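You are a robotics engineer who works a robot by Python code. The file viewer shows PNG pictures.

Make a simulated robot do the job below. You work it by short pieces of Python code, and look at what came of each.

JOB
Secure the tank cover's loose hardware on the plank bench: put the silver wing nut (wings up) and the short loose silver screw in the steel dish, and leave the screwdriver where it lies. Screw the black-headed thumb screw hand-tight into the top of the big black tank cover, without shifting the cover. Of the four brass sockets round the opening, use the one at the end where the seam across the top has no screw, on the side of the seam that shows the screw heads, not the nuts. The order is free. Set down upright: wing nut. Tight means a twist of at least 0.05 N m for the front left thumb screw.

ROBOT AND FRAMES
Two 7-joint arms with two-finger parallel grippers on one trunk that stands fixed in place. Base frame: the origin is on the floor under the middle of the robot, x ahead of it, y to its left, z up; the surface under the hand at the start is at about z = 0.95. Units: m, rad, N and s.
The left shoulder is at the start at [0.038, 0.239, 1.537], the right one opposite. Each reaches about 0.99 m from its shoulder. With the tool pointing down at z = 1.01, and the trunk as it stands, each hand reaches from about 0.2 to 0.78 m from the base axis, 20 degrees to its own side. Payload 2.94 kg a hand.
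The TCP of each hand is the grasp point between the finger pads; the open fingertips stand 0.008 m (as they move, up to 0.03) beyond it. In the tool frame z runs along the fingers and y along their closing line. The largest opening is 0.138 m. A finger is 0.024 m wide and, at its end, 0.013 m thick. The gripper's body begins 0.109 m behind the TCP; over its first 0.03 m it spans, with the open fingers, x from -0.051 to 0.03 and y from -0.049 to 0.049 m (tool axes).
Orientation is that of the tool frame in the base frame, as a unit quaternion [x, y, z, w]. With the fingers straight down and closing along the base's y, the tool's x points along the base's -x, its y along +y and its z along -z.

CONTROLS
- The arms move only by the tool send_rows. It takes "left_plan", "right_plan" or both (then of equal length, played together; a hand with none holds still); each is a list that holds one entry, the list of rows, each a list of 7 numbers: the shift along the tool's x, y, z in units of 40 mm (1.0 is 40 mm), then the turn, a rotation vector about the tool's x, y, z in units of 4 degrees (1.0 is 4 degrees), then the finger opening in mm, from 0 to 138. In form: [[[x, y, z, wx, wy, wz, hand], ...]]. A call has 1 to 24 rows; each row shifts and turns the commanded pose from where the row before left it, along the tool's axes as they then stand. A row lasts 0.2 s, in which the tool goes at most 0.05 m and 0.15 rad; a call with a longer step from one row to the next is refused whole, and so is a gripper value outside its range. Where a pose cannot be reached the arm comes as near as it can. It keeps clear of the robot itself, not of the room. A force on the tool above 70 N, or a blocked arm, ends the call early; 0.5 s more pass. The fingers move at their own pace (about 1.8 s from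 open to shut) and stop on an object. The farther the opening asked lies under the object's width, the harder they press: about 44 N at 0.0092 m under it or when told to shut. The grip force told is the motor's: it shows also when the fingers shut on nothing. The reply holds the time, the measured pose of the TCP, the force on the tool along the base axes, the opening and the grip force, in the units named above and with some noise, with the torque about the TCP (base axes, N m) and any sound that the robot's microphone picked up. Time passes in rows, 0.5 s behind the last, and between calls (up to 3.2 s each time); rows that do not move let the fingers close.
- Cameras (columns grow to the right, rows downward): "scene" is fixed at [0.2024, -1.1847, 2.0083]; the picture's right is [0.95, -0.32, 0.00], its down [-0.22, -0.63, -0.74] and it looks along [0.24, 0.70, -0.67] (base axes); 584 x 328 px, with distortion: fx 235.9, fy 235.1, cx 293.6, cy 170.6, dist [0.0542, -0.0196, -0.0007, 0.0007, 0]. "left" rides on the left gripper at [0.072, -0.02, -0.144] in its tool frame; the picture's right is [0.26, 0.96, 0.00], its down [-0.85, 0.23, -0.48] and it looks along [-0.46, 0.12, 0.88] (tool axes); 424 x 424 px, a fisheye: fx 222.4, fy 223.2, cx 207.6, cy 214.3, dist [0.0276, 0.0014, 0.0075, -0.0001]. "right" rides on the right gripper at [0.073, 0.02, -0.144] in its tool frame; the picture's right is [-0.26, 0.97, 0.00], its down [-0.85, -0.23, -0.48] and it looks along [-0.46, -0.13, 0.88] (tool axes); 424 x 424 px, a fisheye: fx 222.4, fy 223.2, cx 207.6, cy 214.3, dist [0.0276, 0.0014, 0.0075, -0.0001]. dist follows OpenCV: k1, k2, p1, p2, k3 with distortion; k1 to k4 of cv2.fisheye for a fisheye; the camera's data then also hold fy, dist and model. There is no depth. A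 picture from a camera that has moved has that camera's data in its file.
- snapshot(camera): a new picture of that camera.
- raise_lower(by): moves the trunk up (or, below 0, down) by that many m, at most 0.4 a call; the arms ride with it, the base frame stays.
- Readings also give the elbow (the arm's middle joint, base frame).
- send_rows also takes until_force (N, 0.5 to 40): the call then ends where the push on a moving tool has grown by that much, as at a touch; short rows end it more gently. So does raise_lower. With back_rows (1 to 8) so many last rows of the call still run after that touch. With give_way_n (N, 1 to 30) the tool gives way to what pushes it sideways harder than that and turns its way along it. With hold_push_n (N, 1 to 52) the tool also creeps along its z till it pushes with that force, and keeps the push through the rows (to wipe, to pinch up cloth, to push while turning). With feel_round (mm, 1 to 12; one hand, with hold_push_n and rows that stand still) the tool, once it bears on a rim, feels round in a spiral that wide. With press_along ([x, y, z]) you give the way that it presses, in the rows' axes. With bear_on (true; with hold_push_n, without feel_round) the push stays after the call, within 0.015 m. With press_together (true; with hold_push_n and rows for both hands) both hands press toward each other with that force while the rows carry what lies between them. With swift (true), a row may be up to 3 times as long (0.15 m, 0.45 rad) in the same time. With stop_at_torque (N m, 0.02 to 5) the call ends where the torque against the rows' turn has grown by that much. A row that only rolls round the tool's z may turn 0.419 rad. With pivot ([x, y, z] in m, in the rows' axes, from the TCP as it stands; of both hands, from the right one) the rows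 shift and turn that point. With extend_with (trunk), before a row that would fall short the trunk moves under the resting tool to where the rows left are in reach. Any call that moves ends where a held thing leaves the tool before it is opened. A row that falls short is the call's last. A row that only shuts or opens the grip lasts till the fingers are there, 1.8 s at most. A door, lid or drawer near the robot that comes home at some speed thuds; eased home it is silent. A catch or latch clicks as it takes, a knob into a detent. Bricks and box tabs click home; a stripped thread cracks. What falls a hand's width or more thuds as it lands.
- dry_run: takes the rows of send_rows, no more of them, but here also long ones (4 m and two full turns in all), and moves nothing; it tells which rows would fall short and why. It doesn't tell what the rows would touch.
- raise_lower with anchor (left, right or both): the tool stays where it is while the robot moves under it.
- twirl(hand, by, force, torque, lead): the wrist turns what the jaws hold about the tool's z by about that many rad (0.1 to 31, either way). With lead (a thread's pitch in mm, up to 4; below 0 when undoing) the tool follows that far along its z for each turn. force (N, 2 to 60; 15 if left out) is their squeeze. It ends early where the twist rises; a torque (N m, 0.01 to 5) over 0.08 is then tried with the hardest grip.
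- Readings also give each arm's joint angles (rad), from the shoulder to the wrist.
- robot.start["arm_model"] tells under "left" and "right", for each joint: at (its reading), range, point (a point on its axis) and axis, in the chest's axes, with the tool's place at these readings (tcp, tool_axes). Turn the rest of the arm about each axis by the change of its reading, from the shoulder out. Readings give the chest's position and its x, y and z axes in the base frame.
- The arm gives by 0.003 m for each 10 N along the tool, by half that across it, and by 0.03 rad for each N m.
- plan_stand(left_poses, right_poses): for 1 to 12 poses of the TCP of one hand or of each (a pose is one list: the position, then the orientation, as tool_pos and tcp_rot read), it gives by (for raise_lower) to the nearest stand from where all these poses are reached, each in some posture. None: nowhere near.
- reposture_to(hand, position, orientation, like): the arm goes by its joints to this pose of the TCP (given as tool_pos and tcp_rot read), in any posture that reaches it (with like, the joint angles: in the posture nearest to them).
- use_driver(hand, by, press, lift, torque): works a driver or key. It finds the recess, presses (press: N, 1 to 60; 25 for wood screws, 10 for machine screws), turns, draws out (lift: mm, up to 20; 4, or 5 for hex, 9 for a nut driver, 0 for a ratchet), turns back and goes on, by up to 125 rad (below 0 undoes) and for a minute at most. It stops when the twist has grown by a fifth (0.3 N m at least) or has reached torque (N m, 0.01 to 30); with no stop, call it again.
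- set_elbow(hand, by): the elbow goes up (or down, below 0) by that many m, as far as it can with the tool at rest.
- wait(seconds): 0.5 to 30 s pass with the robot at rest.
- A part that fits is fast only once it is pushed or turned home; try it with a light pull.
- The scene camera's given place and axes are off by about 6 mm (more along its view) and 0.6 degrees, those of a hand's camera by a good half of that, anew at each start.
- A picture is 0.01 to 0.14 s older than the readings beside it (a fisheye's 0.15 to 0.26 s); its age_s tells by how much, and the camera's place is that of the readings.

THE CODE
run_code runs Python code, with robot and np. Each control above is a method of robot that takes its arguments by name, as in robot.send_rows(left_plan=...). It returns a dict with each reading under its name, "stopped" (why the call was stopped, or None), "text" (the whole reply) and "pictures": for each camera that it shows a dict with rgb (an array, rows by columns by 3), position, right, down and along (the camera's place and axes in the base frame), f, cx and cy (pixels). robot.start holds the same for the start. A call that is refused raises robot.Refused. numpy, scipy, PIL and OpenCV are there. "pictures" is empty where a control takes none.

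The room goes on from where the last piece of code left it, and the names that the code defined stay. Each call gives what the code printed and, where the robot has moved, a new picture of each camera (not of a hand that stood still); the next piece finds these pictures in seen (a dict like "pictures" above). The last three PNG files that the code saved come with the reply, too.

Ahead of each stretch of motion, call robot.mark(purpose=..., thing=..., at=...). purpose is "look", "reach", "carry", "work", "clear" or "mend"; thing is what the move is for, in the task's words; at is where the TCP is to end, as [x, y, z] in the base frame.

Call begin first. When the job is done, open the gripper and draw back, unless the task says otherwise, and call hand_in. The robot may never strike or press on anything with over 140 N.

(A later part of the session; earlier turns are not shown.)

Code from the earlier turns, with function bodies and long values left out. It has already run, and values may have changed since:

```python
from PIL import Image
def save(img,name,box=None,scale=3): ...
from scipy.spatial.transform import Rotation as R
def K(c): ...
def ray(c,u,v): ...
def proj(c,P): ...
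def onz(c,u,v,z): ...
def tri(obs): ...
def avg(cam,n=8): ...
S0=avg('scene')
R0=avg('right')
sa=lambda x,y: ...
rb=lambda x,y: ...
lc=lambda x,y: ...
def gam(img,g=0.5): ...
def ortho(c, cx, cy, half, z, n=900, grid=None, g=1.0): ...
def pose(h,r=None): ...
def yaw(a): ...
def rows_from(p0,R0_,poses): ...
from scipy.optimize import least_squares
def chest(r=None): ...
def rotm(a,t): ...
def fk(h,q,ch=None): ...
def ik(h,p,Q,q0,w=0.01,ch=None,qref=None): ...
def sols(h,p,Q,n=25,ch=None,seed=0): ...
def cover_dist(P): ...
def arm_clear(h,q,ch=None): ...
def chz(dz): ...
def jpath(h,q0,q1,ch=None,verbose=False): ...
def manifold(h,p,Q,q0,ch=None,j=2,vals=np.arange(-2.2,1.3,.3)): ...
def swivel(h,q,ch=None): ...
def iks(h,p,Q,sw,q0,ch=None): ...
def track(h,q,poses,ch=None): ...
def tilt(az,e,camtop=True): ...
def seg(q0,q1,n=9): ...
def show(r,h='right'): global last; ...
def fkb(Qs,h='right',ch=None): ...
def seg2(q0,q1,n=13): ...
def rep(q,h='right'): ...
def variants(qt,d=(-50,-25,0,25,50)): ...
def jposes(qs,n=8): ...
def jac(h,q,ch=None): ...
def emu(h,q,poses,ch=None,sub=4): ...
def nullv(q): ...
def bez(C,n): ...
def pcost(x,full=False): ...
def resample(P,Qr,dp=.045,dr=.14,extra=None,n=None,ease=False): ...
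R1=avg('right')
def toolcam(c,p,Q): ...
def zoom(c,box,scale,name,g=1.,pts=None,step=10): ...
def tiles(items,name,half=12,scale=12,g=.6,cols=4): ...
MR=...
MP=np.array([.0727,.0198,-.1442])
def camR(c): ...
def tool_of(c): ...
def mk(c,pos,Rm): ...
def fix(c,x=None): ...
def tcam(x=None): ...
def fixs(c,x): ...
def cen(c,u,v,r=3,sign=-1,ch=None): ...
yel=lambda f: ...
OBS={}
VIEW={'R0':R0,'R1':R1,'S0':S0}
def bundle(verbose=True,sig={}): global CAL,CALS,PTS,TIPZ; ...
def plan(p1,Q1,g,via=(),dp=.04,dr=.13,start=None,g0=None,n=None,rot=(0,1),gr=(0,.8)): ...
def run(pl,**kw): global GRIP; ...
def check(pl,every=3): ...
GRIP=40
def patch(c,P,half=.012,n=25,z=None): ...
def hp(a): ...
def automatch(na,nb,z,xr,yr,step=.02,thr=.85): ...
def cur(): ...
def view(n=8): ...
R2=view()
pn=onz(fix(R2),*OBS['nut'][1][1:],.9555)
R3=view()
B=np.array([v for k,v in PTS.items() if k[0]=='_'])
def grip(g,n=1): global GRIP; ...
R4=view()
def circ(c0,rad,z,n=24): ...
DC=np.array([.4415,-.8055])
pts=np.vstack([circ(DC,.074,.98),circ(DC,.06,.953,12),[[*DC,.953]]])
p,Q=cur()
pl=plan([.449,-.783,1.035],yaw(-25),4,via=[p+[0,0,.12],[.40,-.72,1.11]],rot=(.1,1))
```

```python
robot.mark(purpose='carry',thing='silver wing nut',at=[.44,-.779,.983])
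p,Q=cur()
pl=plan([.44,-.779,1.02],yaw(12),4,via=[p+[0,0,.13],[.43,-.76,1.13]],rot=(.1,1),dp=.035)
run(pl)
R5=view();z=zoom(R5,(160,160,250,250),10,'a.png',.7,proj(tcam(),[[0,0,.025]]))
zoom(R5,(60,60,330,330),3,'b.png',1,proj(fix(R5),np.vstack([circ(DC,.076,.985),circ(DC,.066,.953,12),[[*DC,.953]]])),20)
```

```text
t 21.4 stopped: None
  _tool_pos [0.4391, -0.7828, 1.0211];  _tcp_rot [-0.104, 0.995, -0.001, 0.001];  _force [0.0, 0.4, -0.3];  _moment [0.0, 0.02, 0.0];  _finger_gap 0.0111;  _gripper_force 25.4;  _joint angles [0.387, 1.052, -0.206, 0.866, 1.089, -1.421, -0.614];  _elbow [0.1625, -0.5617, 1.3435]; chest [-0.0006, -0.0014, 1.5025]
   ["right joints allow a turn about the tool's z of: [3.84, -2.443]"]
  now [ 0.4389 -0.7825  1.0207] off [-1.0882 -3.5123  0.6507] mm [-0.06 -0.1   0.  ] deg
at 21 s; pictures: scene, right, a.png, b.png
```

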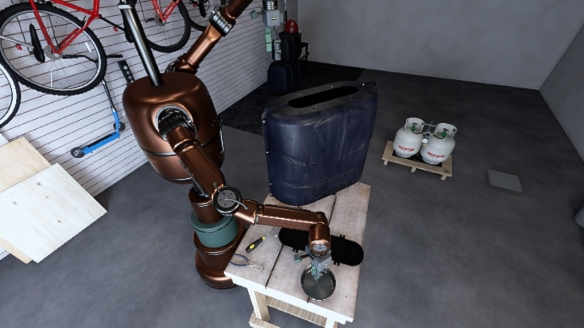

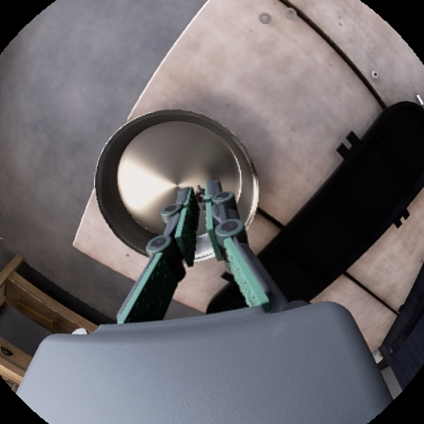

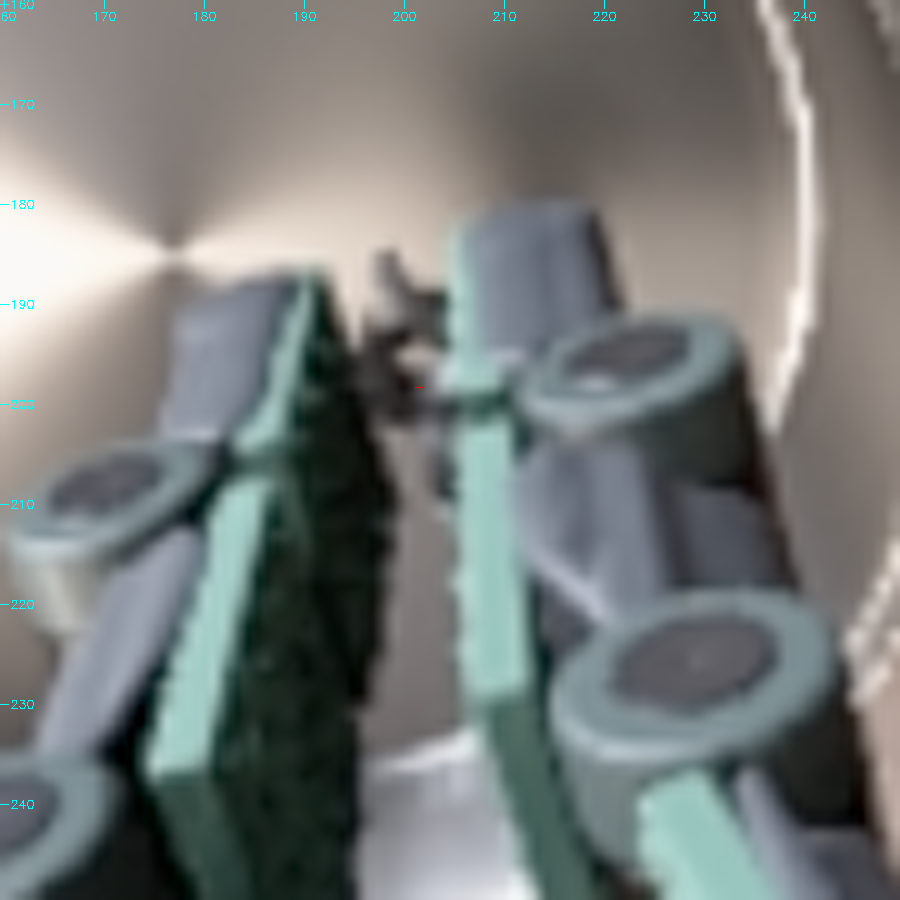

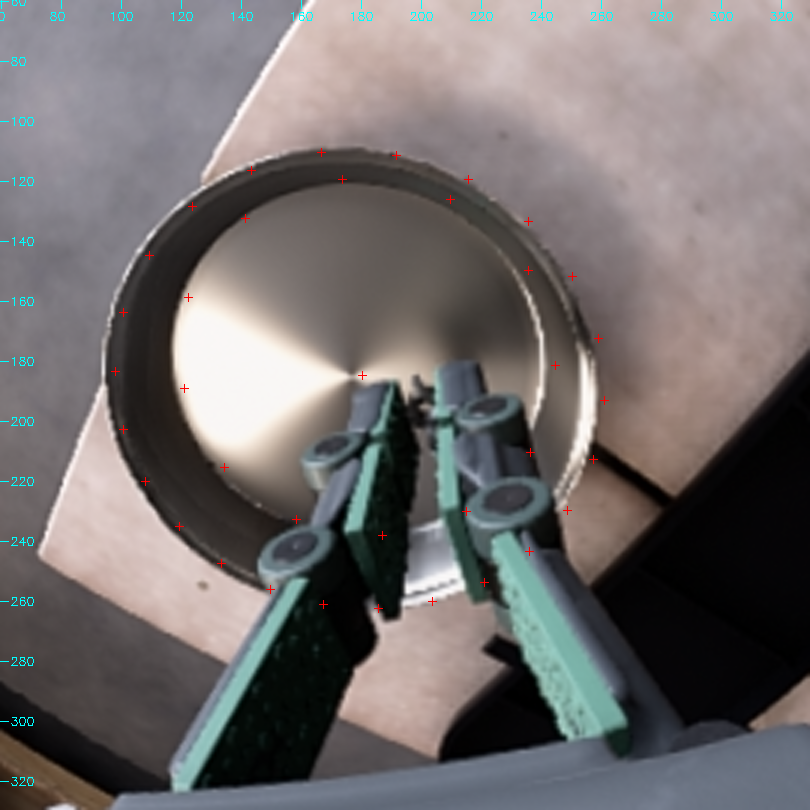

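```python
p,Q=cur();xy=np.array([.437,-.780])
zs=[1.015,1.01,1.005,1.0,.995,.991,.9885]+list(np.arange(.987,.9795,-.001))
ps=[(np.r_[p[:2]+(xy-p[:2])*min(1,(i+1)/4),zz],yaw(12),4) for i,zz in enumerate(zs)]
run(((p,Q),ps),until_force=2)
R6=view();z=zoom(R6,(160,160,250,250),10,'a.png',.7,proj(tcam(),[[0,0,.025]]))
```

```text
t 23.3 stopped: stopped in row 7 (right hand): the force on the tool changed by as much as was asked; the commanded pose now lies on the row's line, as far along as the tool got
  _tool_pos [0.4363, -0.7789, 0.9956];  _tcp_rot [-0.105, 0.994, -0.003, 0.001];  _force [0.1, 0.8, 0.0];  _moment [-0.03, -0.02, 0.02];  _finger_gap 0.0111;  _gripper_force 25.4;  _joint angles [0.396, 1.018, -0.223, 0.813, 1.073, -1.374, -0.634];  _elbow [0.167, -0.556, 1.3332]; chest [-0.0001, -0.0017, 1.5025]
   ["right joints allow a turn about the tool's z of: [3.84, -2.443]", "stopped in row 7 (right hand): the force on the tool changed by as much as was asked; the commanded pose now lies on the row's line, as far along as the tool got"]
  now [ 0.4361 -0.7789  0.9955] off [-0.8507  1.144  15.4534] mm [-0.28 -0.11  0.03] deg
at 23 s; pictures: scene, right, a.png
```

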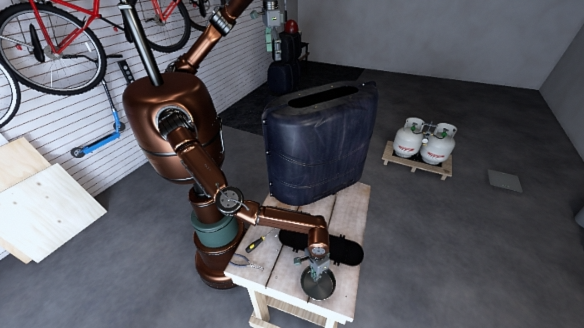

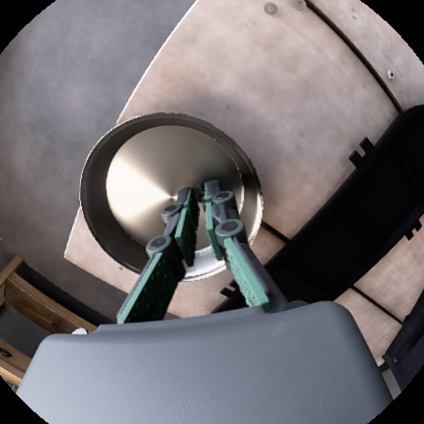

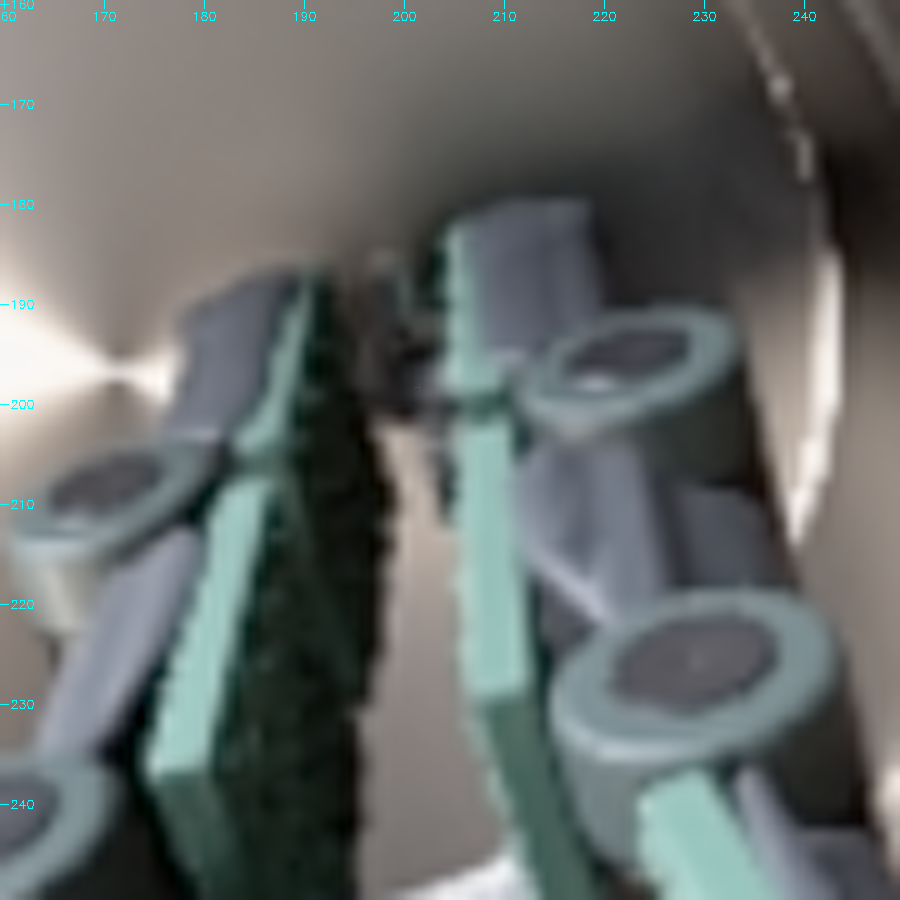

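```python
VIEW['R5']=R5;VIEW['R6']=R6
OBS['dishc']=[('R5',177.0,185.1),('R6',171.2,196.8),('R0',168.4,204.6),('S0',317.5,283.5),('R1',100.8,288.7)]
it=[];OBS['hex']=[]
for n in ['R2','R3','R5','R6']:
    uv=proj(fix(VIEW[n]),[.3185,-.5895,.954])[0];uv=cen(VIEW[n],*uv,1.8,-1);OBS['hex'].append((n,*uv));it.append((VIEW[n],*uv))
tiles(it,'a.png',g=1)
automatch('R1','R5',.95,(.2,.55),(-.9,-.5));automatch('R5','R6',.95,(.2,.65),(-.95,-.5))
bundle()
B=np.array([v for k,v in PTS.items() if k[0]=='_']);print(np.median(B[:,2]),B[:,2].std())
zoom(R5,(384,70,424,125),16,'b.png')
```

```text
R1 R5 matches 0
R5 R6 matches 47
cost 60.740844960557354 n 147 CAL [ 0.0006  0.0058 -0.0014  0.0015 -0.0006  0.001 ] [0.0005 0.0004 0.0011 0.0018 0.0019 0.0015] 
CALS [-0.0015 -0.004   0.0017  0.0009  0.0028 -0.0072] 
tipz {22: np.float64(0.029928072699399545), 40: np.float64(0.028922184969879687), 138: np.float64(0.008282277011030821)} [0.0012 0.0012 0.001 ] [0.0118 0.0002]
wash1 [ 0.2703 -0.6884  0.9499] [0.0011 0.0018 0.0023]
wash2 [ 0.2774 -0.7134  0.9499] [0.0011 0.0019 0.0023]
head [ 0.3365 -0.3747  0.9479] [0.0028 0.0024 0.0053]
nut [ 0.2249 -0.4449  0.9588] [0.0009 0.0005 0.0027]
wingA [ 0.2175 -0.4479  0.9541] [0.0011 0.0006 0.0037]
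wingB [ 0.2351 -0.4425  0.9625] [0.001  0.0005 0.0026]
dishc [ 0.4398 -0.8078  0.9568] [0.0011 0.0007 0.0023]
hex [ 0.3202 -0.5914  0.9519] [0.0006 0.0006 0.0013]
0.9503418201174483 5544.608712853828
at 23 s; pictures: a.png, b.png
```

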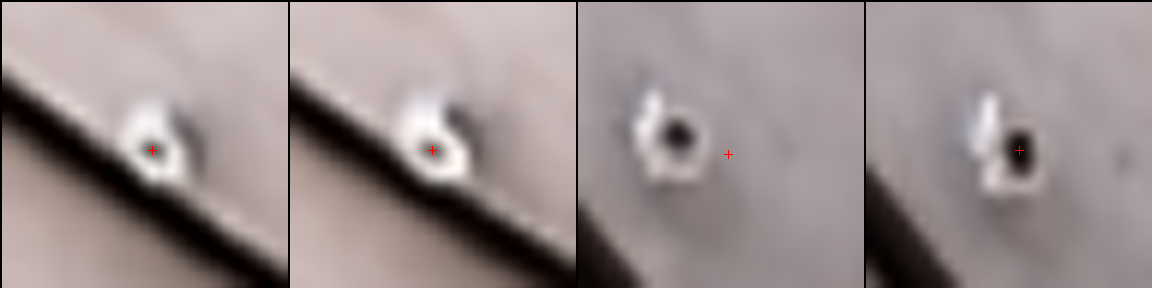

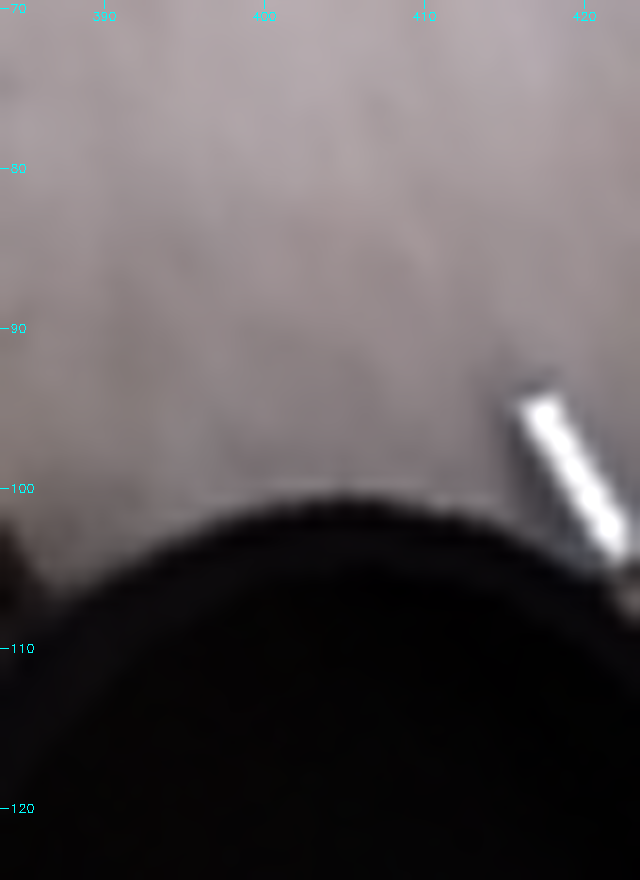

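```python
OBS['hex'][2]=('R5',*cen(R5,OBS['hex'][2][1]-4,OBS['hex'][2][2]-1.5,1.8,-1))
for k in [k for k in OBS if k[0]=='_' and abs(PTS[k][2]-.95)>.012]: OBS.pop(k)
p,Q=cur()
zs=[.9935,.9915]+list(np.arange(.990,.9795,-.001))
run(((p,Q),[(np.r_[p[:2],zz],yaw(12),4) for zz in zs]),until_force=3)
R7=view();z=zoom(R7,(160,160,250,250),10,'a.png',.6,proj(tcam(),[[0,0,.025]]))
```

```text
t 24.4 stopped: stopped in row 3 (right hand): the force on the tool changed by as much as was asked; the commanded pose now lies on the row's line, as far along as the tool got
  _tool_pos [0.4376, -0.7783, 0.9957];  _tcp_rot [-0.105, 0.994, 0.003, -0.002];  _force [0.3, -1.5, 0.0];  _moment [-0.01, -0.05, 0.0];  _finger_gap 0.0111;  _gripper_force 26.3;  _joint angles [0.414, 1.014, -0.227, 0.787, 1.079, -1.381, -0.649];  _elbow [0.1742, -0.5507, 1.3324]; chest [-0.0002, -0.0016, 1.5025]
   ["right joints allow a turn about the tool's z of: [3.84, -2.443]", "stopped in row 3 (right hand): the force on the tool changed by as much as was asked; the commanded pose now lies on the row's line, as far along as the tool got"]
  now [ 0.4372 -0.7779  0.9949] off [ 1.0667  0.9604 14.9285] mm [0.42 0.25 0.05] deg
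at 24 s; pictures: scene, a.png
```

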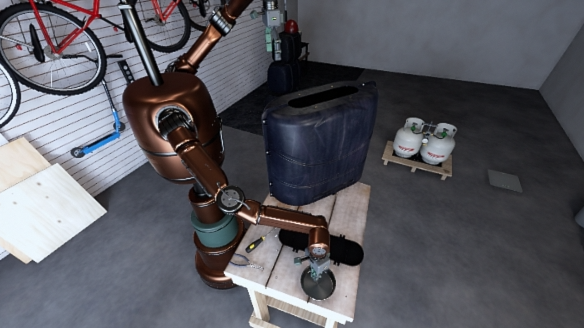

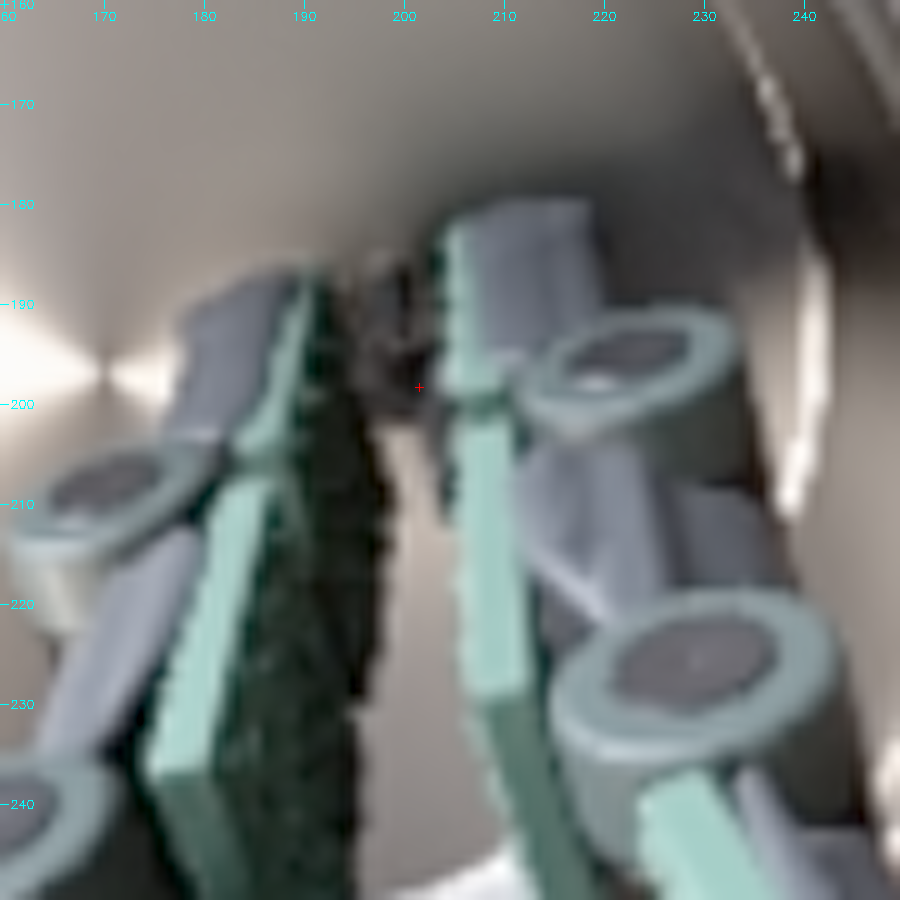

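```python
bundle()
B=np.array([v for k,v in PTS.items() if k[0]=='_']);print(np.median(B[:,2]),B[:,2].std())
cams=lambda n:fix(VIEW[n]) if n[0]=='R' else fixs(VIEW[n],CALS)
print(tri([(cams(n),u,v) for n,u,v in OBS['dishc']]))
print(tri([(cams(n),u,v) for n,u,v in OBS['dishc'][:2]]))
S1=avg('scene');zoom(S1,(285,230,355,310),12,'a.png')
zoom(R2,(0,255,60,340),11,'b.png',.7)
```

```text
cost 44.53700126559569 n 130 CAL [ 0.0005  0.0059 -0.0014  0.0014 -0.0003  0.0025] [0.0005 0.0004 0.0011 0.0018 0.0019 0.0014] 
CALS [-0.0016 -0.0037  0.0015  0.0008  0.0028 -0.0072] 
tipz {22: np.float64(0.02999914462541287), 40: np.float64(0.028998682373566172), 138: np.float64(0.008279131722158852)} [0.0012 0.0012 0.001 ] [0.0118 0.0002]
wash1 [ 0.2699 -0.6886  0.9499] [0.0011 0.0018 0.0023]
wash2 [ 0.277  -0.7136  0.9499] [0.0011 0.0019 0.0023]
head [ 0.3365 -0.3749  0.9479] [0.0028 0.0024 0.0053]
nut [ 0.2248 -0.445   0.9588] [0.0009 0.0005 0.0027]
wingA [ 0.2174 -0.4479  0.9541] [0.0011 0.0006 0.0037]
wingB [ 0.235  -0.4426  0.9626] [0.001  0.0005 0.0026]
dishc [ 0.4397 -0.8077  0.957 ] [0.001  0.0007 0.0023]
hex [ 0.3202 -0.5922  0.9513] [0.0006 0.0006 0.0012]
0.9496885210080355 0.0025721612443257704
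(array([ 0.4405, -0.8076,  0.9547]), [0.001424635936496253, 0.0004735968496543761, 0.00039916938832104687, 0.0014279757393323462, 0.0012921750555657898])
(array([ 0.4491, -0.8124,  0.9341]), [0.0001504024938933988, 0.0001504024938932279])
at 24 s; pictures: a.png, b.png
```

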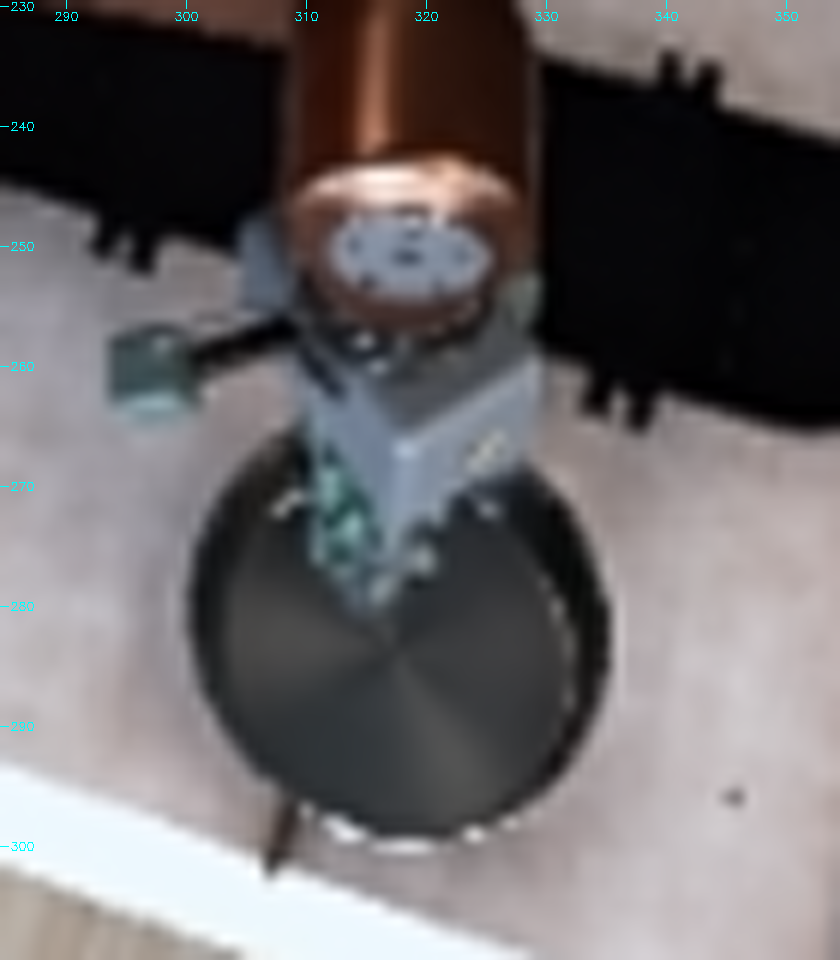

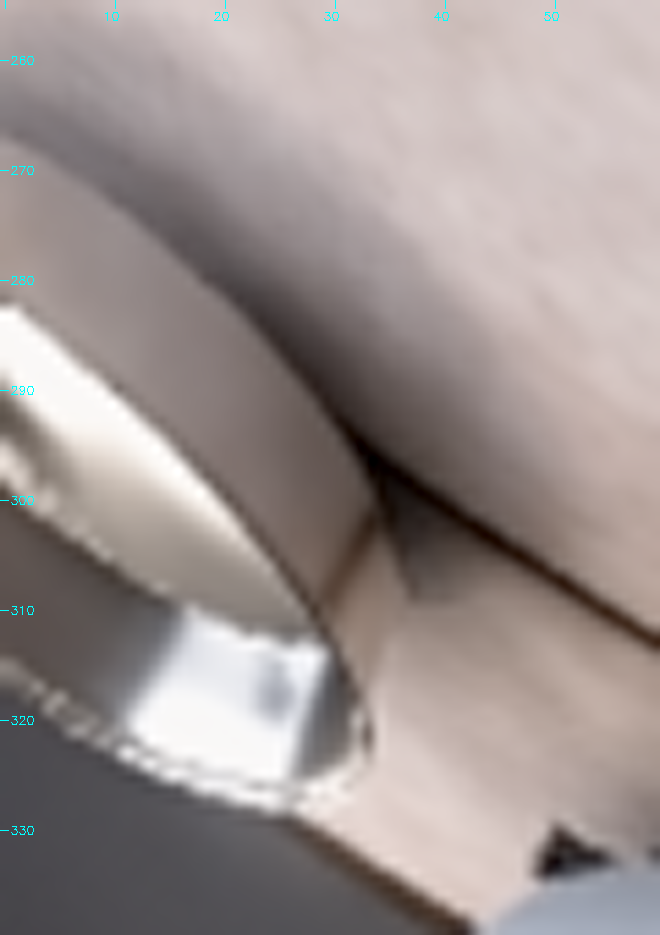

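```python
r=robot.send_rows(right_plan=[[[0,0,.0012/.04,0,0,0,4]]+[[0,0,0,0,0,0,4]]*3]);show(r);print(cur()[0])
```

```text
t 25.3 stopped: None
  _tool_pos [0.438, -0.7782, 0.9954];  _tcp_rot [-0.105, 0.994, 0.002, -0.001];  _force [0.3, -1.3, 3.7];  _moment [-0.02, -0.01, 0.02];  _finger_gap 0.0111;  _gripper_force 26.4;  _joint angles [0.415, 1.012, -0.229, 0.785, 1.077, -1.379, -0.649];  _elbow [0.1742, -0.5507, 1.3324]; chest [-0.0003, -0.0013, 1.5025]
   ["right joints allow a turn about the tool's z of: [3.84, -2.269]"]
[ 0.4377 -0.778   0.9954]
at 25 s; pictures: scene
```

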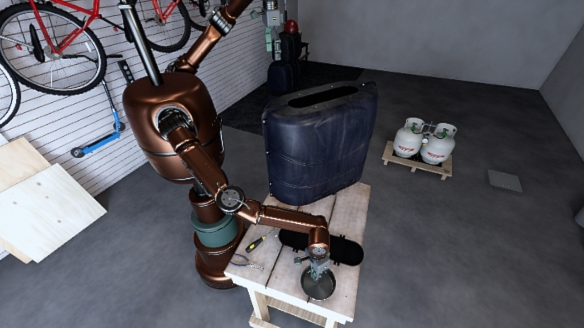

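```python
robot.mark(purpose='clear',thing='silver wing nut',at=[.4377,-.778,1.04])
rows=[[0,0,-.0007/.04,0,0,0,20],[0,0,0,0,0,0,20],[0,0,0,0,0,0,20]]+[[0,0,-d/.04,0,0,0,20] for d in (.006,.014,.016,.01)]
r=robot.send_rows(right_plan=[rows]);GRIP=20;show(r)
R8=view();z=zoom(R8,(160,150,250,240),10,'a.png',.7)
Image.fromarray(np.vstack([np.hstack([ortho(fix(c),.336,-.515,.05,.952,grid=.02,n=500) for c in cs]) for cs in [(R1,R2),(R5,R8)]])).save('b.png')
```

```text
t 27.5 stopped: None
  _tool_pos [0.4378, -0.7781, 1.0404];  _tcp_rot [-0.105, 0.994, 0.002, -0.001];  _force [0.1, -0.7, -0.7];  _moment [-0.01, -0.02, -0.02];  _finger_gap 0.0201;  _gripper_force 0.1;  _joint angles [0.365, 1.075, -0.176, 0.935, 1.096, -1.47, -0.583];  _elbow [0.155, -0.568, 1.3507]; chest [-0.0, -0.0015, 1.5025]
   ["right joints allow a turn about the tool's z of: [3.84, -2.443]"]
at 27 s; pictures: scene, right, a.png, b.png
```

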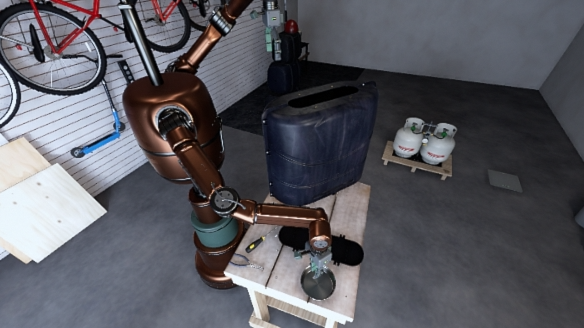

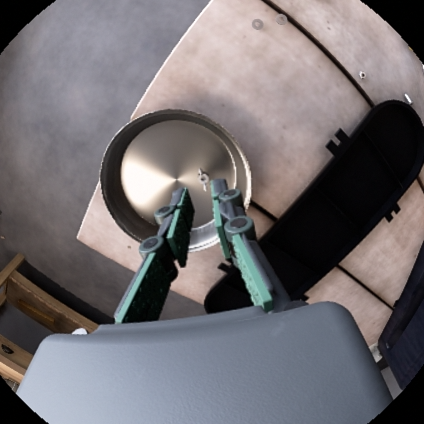

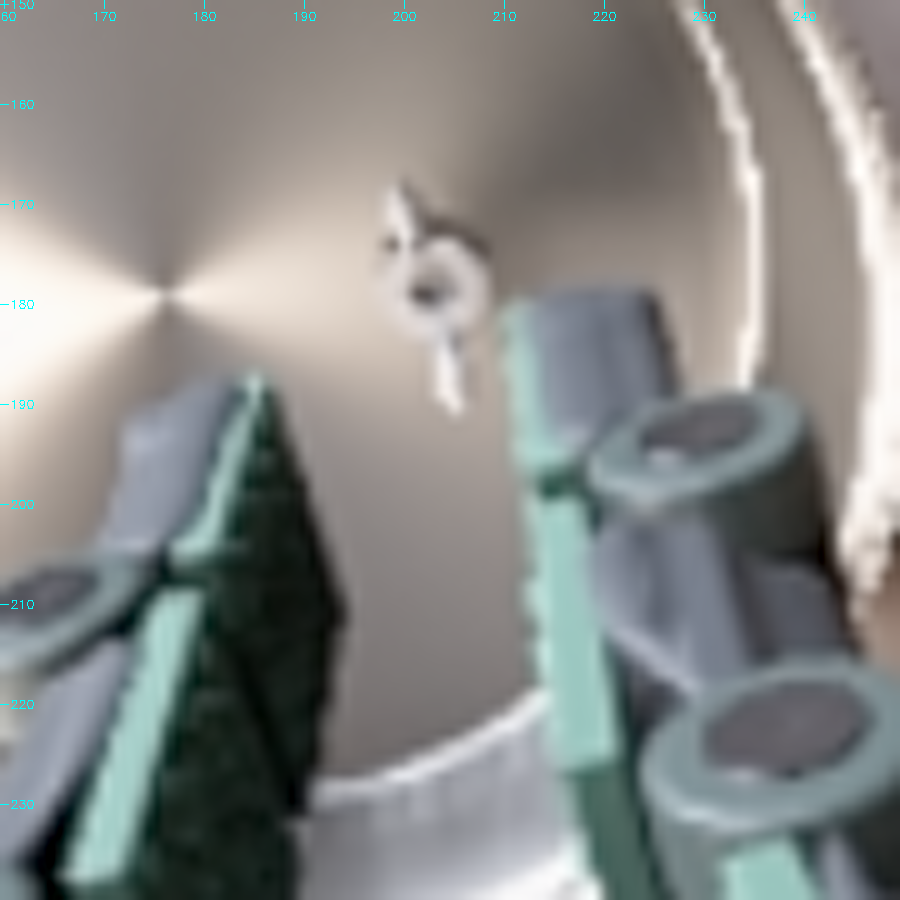

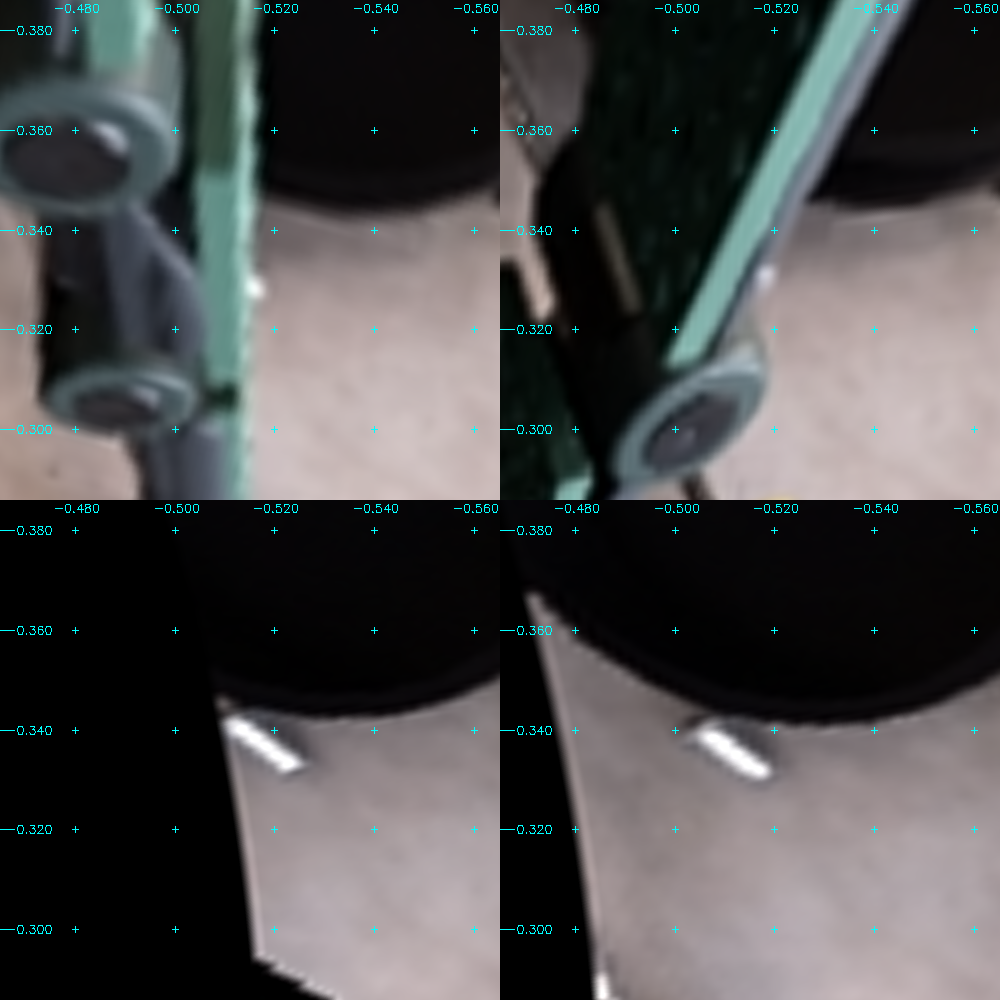

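```python
from scipy.ndimage import map_coordinates
def edge_pts(c,cxy,angs,z,r0=.04,r1=.085):
    out=[];g=c['f32'].mean(2);rr=np.linspace(r0,r1,181)
    for a in np.radians(angs):
        uv=proj(c,np.stack([cxy[0]+rr*np.cos(a),cxy[1]+rr*np.sin(a),rr*0+z],1))
        if uv[:,0].max()>g.shape[1]-1: continue
        v=map_coordinates(g,[uv[:,1],uv[:,0]],order=1)
        if v[:20].mean()>40 or v[-20:].mean()<80: continue
        i=np.argmax(v>(v[:20].mean()+v[-40:].mean())*.5);out.append(uv[i])
    return np.array(out)
E=[(fix(R0),range(130,260,8)),(fixs(S0,CALS*0),range(130,260,8)),(fix(R1),range(165,215,5)),(fix(R2),range(175,250,5)),(fix(R3),range(170,250,5)),(fix(R6),range(190,240,5)),(fix(R8),range(170,240,5))]
E=[(c,edge_pts(c,(.41,-.535),list(a),.965)) for c,a in E];print([len(e[1]) for e in E])
def f(x): return np.concatenate([[np.linalg.norm(onz(c,u,v,x[3])[:2]-x[:2])-x[2] for u,v in e] for c,e in E if len(e)])*1000
s=least_squares(f,[.41,-.535,.06,.965],loss='soft_l1',x_scale=.001);print(s.x,s.fun.round(1));LID=s.x
for P_ in [(.331,-.518),(.336,-.511),(.341,-.503)]: print(np.linalg.norm(P_-LID[:2])-LID[2])
zoom(R3,(60,260,200,340),7,'a.png',.5);zoom(R8,(340,80,424,180),10,'b.png',.5)
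```

```text
[16, 15, 9, 11, 10, 7, 13]
[ 0.405  -0.5398  0.0633  0.9605] [-0.5 -1.1 -2.  -2.8 -1.9 -2.8 -3.1 -2.  -1.8 -2.2  2.1 -2.4 -2.8 -2.9
 -0.7  2.2  1.9  0.9 -0.2 -0.6 -1.1  1.3 -0.4 -1.  -0.5 -1.1 -0.3 -1.6
 -2.1 -0.2  1.7  3.8  3.9  4.2  4.   3.6  3.3  2.8  3.2  0.4  3.8  3.3
 -0.  -0.5 -1.1 -1.7 -1.6 -1.5 -0.8  0.8  2.9 -8.8  1.3 -0.1 -0.9 -0.8
 -1.4 -0.9 -0.1  1.6  3.8  0.4  0.4  0.2  0.7  1.7  2.4  2.7  2.4  5.5
  0.5  0.4  0.3  0.1 -0.2 -0.3 -0.6 -0.3  3.6  0.  -0.1]
0.01382089763118606
0.011441854941680166
0.010493617488233492
at 27 s; pictures: a.png, b.png
```

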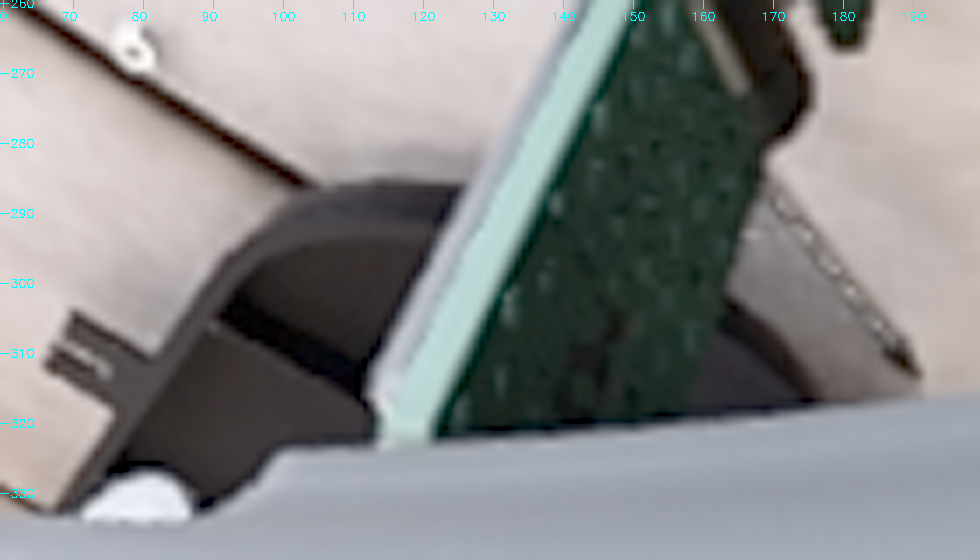

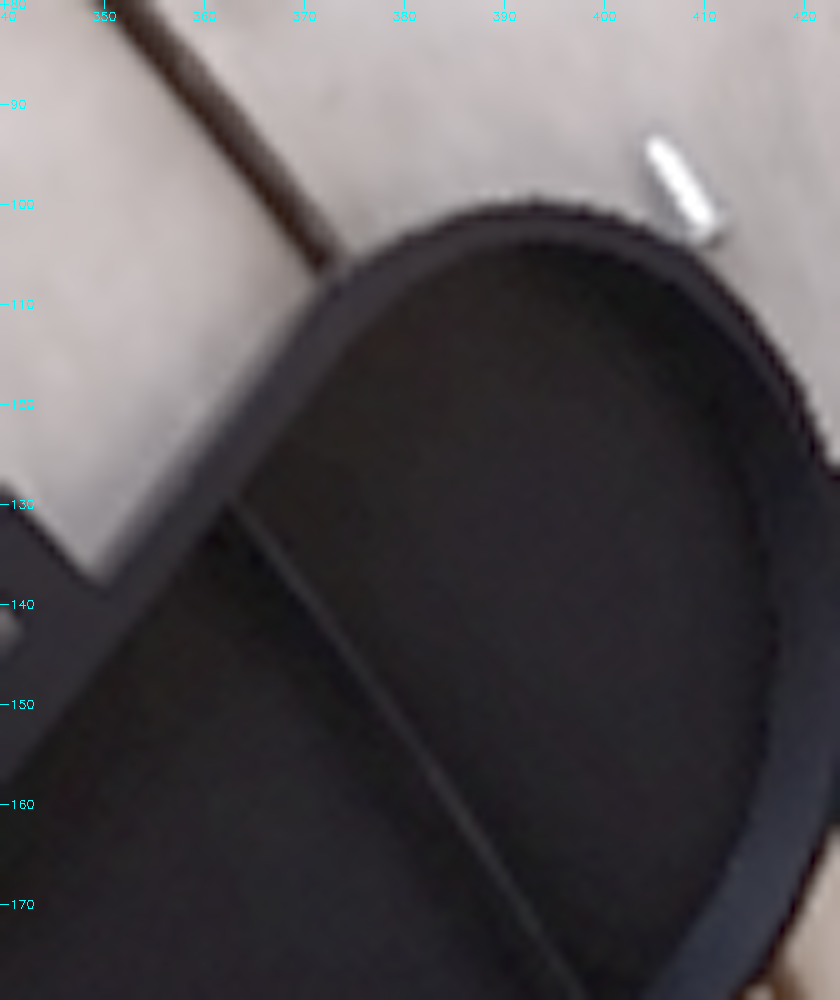

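```python
def still(pl,n=1):
    return pl[0],pl[1]+[pl[1][-1]]*n
robot.mark(purpose='reach',thing='short loose silver screw',at=[.332,-.515,.981])
p,Q=cur()
pl=plan([.331,-.516,1.022],yaw(5),26,via=[[.42,-.74,1.08],[.335,-.53,1.08]],dp=.035)
if check(pl):
    run(still(pl))
    R9=view();z=zoom(R9,(150,140,260,250),9,'a.png',.7)
    Image.fromarray(ortho(fix(R9),.336,-.515,.05,.952,grid=.01,n=1000,g=.7)).save('b.png')
```

```text
2 [ 0.407 -0.705  1.065] [ 0.07  1.12 -0.03  1.45  1.12 -1.56 -0.25] 0.0 0.013 [ 0.07 -0.59  1.34] 0.343
5 [ 0.369 -0.612  1.066] [-0.14  1.1   0.03  1.84  1.1  -1.59  0.05] 0.0 0.007 [ 0.01 -0.58  1.33] 0.269
8 [ 0.334 -0.524  1.036] [-0.24  1.03 -0.05  2.08  0.97 -1.58  0.29] 0.0 0.002 [-0.02 -0.57  1.31] 0.209
9 [ 0.331 -0.516  1.022] [-0.24  1.01 -0.08  2.08  0.94 -1.56  0.31] 0.0 0.005 [-0.02 -0.56  1.3 ] 0.204
10 every row is in reach
t 30.0 stopped: None
  _tool_pos [0.3321, -0.515, 1.0225];  _tcp_rot [-0.043, 0.999, 0.002, -0.002];  _force [-0.4, 0.1, 0.2];  _moment [0.02, -0.03, 0.0];  _finger_gap 0.0257;  _gripper_force 0.1;  _joint angles [-0.239, 0.962, -0.051, 2.077, 0.918, -1.604, 0.281];  _elbow [-0.0215, -0.5508, 1.2885]; chest [-0.0002, -0.0014, 1.5025]
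   ["right joints allow a turn about the tool's z of: [3.142, -3.491]"]
  now [ 0.3317 -0.5144  1.0226] off [0.681  1.5694 0.6373] mm [ 0.3   0.25 -0.1 ] deg
at 30 s; pictures: scene, right, a.png, b.png
```

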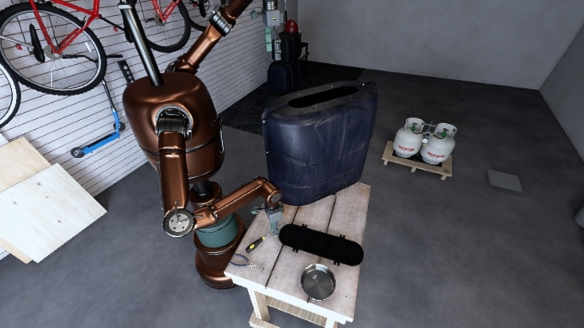

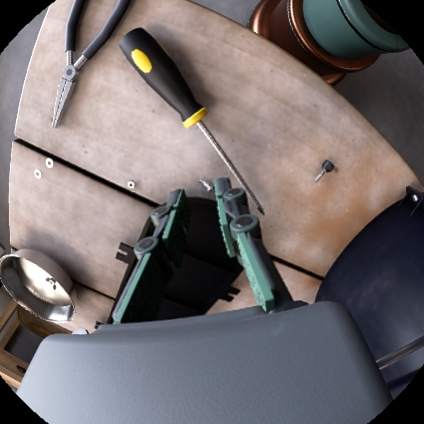

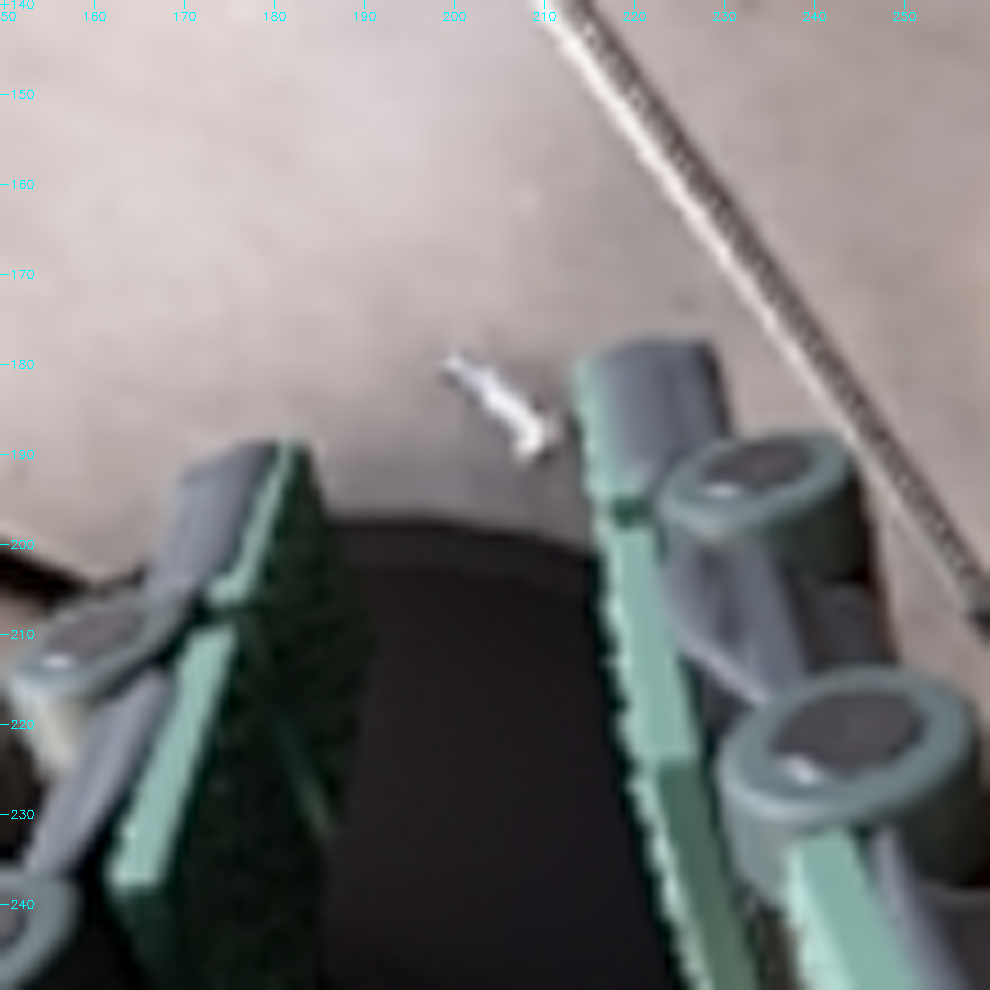

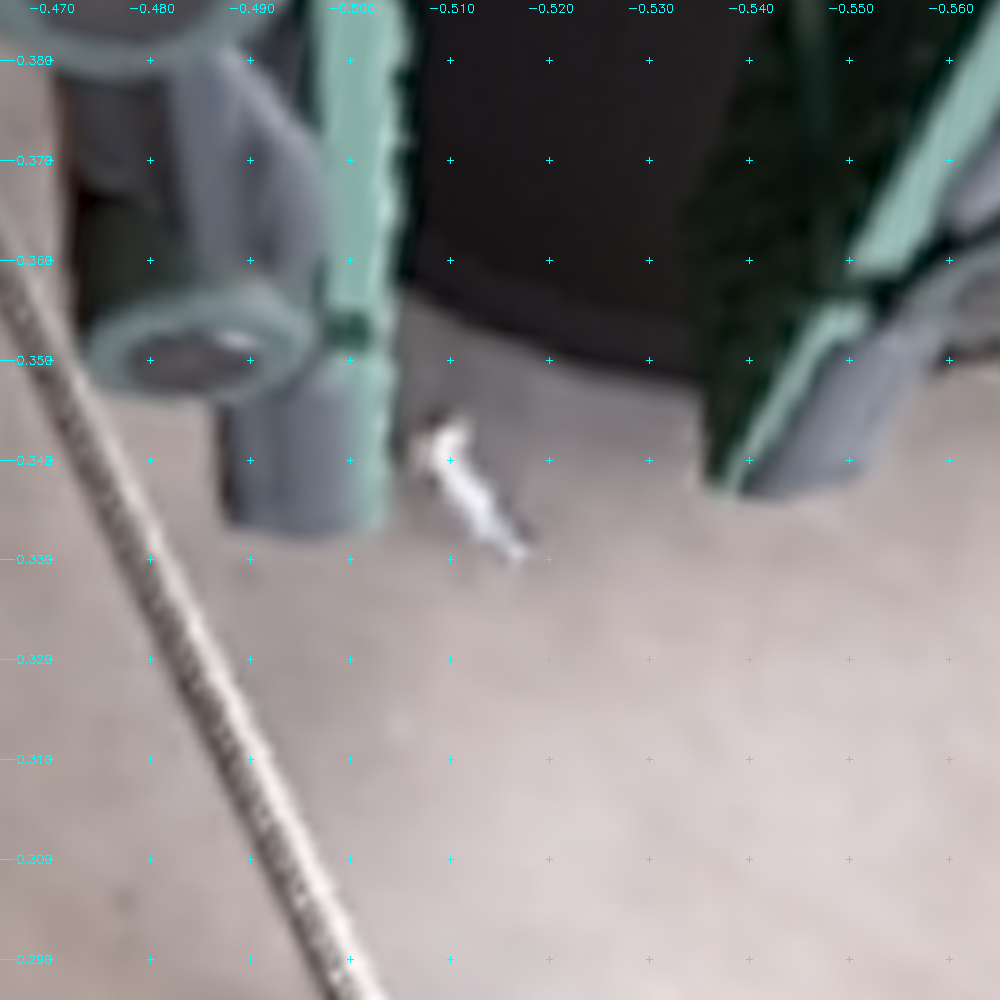

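```python
VIEW['R8']=R8;VIEW['R9']=R9;VIEW.pop('R5')
for k in list(OBS):
    OBS[k]=[o for o in OBS[k] if o[0]!='R5']
    if len(OBS[k])<2: OBS.pop(k)
it=[]
def addobs(k,n,r,sg,uv=None):
    uv=proj(fix(VIEW[n]),PTS[k])[0] if uv is None else uv
    uv=cen(VIEW[n],*uv,r,sg) if r else uv;OBS.setdefault(k,[]).append((n,*uv));it.append((VIEW[n],*uv))
addobs('hex','R8',1.8,-1,(362.5,74.5));addobs('hex','R9',1.8,-1);addobs('wash1','R9',1.5,-1);addobs('wash2','R9',1.5,-1)
addobs('dishc','R8',0,0,(176.2,179.1));addobs('head','R9',0,0,(328,164.6))
addobs('stip','R9',0,0,z(447,358));addobs('stip','R8',0,0,(404.8,93.3))
addobs('shead','R9',0,0,z(540,440));addobs('shead','R8',0,0,(410.7,103.2))
automatch('R1','R9',.95,(.1,.5),(-.75,-.25),step=.025);automatch('R8','R9',.95,(.2,.5),(-.8,-.45),step=.025);automatch('R2','R9',.95,(.1,.5),(-.75,-.25),step=.025)
bundle();tiles(it,'a.png',g=1)
B=np.array([v for k,v in PTS.items() if k[0]=='_']);print(np.median(B[:,2]),B[:,2].std())
E=[(fix(R9),range(152,174,3)),(fix(R2),range(178,215,4)),(fix(R3),range(175,215,4)),(fix(R6),range(170,225,4)),(fix(R8),range(140,225,4))]
E=[(c,edge_pts(c,(.405,-.54),list(a),.962,.05,.072)) for c,a in E];print([len(e[1]) for e in E])
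s=least_squares(f,[.405,-.54,.063,.965],loss='soft_l1',x_scale=.001);print(s.x,s.fun.round(1));LID=s.x
```

```text
R1 R9 matches 51
R8 R9 matches 26
R2 R9 matches 37
cost 46.43103988602192 n 224 CAL [ 0.0004  0.0063 -0.0012  0.0037 -0.      0.0028] [0.0004 0.0003 0.0011 0.0015 0.0018 0.0011] 
CALS [-0.0017 -0.0039  0.0023  0.0013  0.0029 -0.0055] 
tipz {22: np.float64(0.029930051467891995), 40: np.float64(0.028929908275398018), 138: np.float64(0.008276328074344655)} [0.0012 0.0012 0.001 ] [0.0118 0.0002]
wash1 [ 0.2703 -0.6893  0.9492] [0.0007 0.0013 0.0018]
wash2 [ 0.2774 -0.7145  0.9495] [0.0007 0.0015 0.0019]
head [ 0.3341 -0.3773  0.9534] [0.0014 0.0016 0.0033]
nut [ 0.2256 -0.4447  0.9569] [0.0009 0.0005 0.0026]
wingA [ 0.2181 -0.4477  0.9521] [0.0011 0.0006 0.0036]
wingB [ 0.2358 -0.4424  0.9606] [0.0009 0.0005 0.0025]
dishc [ 0.4388 -0.8071  0.9585] [0.0009 0.0005 0.002 ]
hex [ 0.3201 -0.5917  0.9519] [0.0005 0.0004 0.0012]
stip [ 0.3302 -0.518   0.9503] [0.0006 0.0005 0.0014]
shead [ 0.3409 -0.5089  0.9541] [0.0007 0.0005 0.0015]
0.9476249856704204 0.00241269973797395
[7, 8, 3, 7, 20]
[ 0.4088 -0.5386  0.0674  0.9604] [-2.  -2.  -1.7 -1.3 -1.5 -1.4 -0.8  4.   4.3  3.3  2.9  2.4 -0.1 -0.9
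 -1.3  1.6  0.4 -0.5 -0.   0.1  0.3  0.   0.2  0.6  1.4  0.6  0.1  0.3
  0.1  0.2  2.3  2.8  4.3 -0.4 -0.3 -0.1 -0.4 -0.2 -0.5 -0.3 -0.4 -0.7
 -0.6 -0.5 -0.2]
at 30 s; pictures: a.png
```

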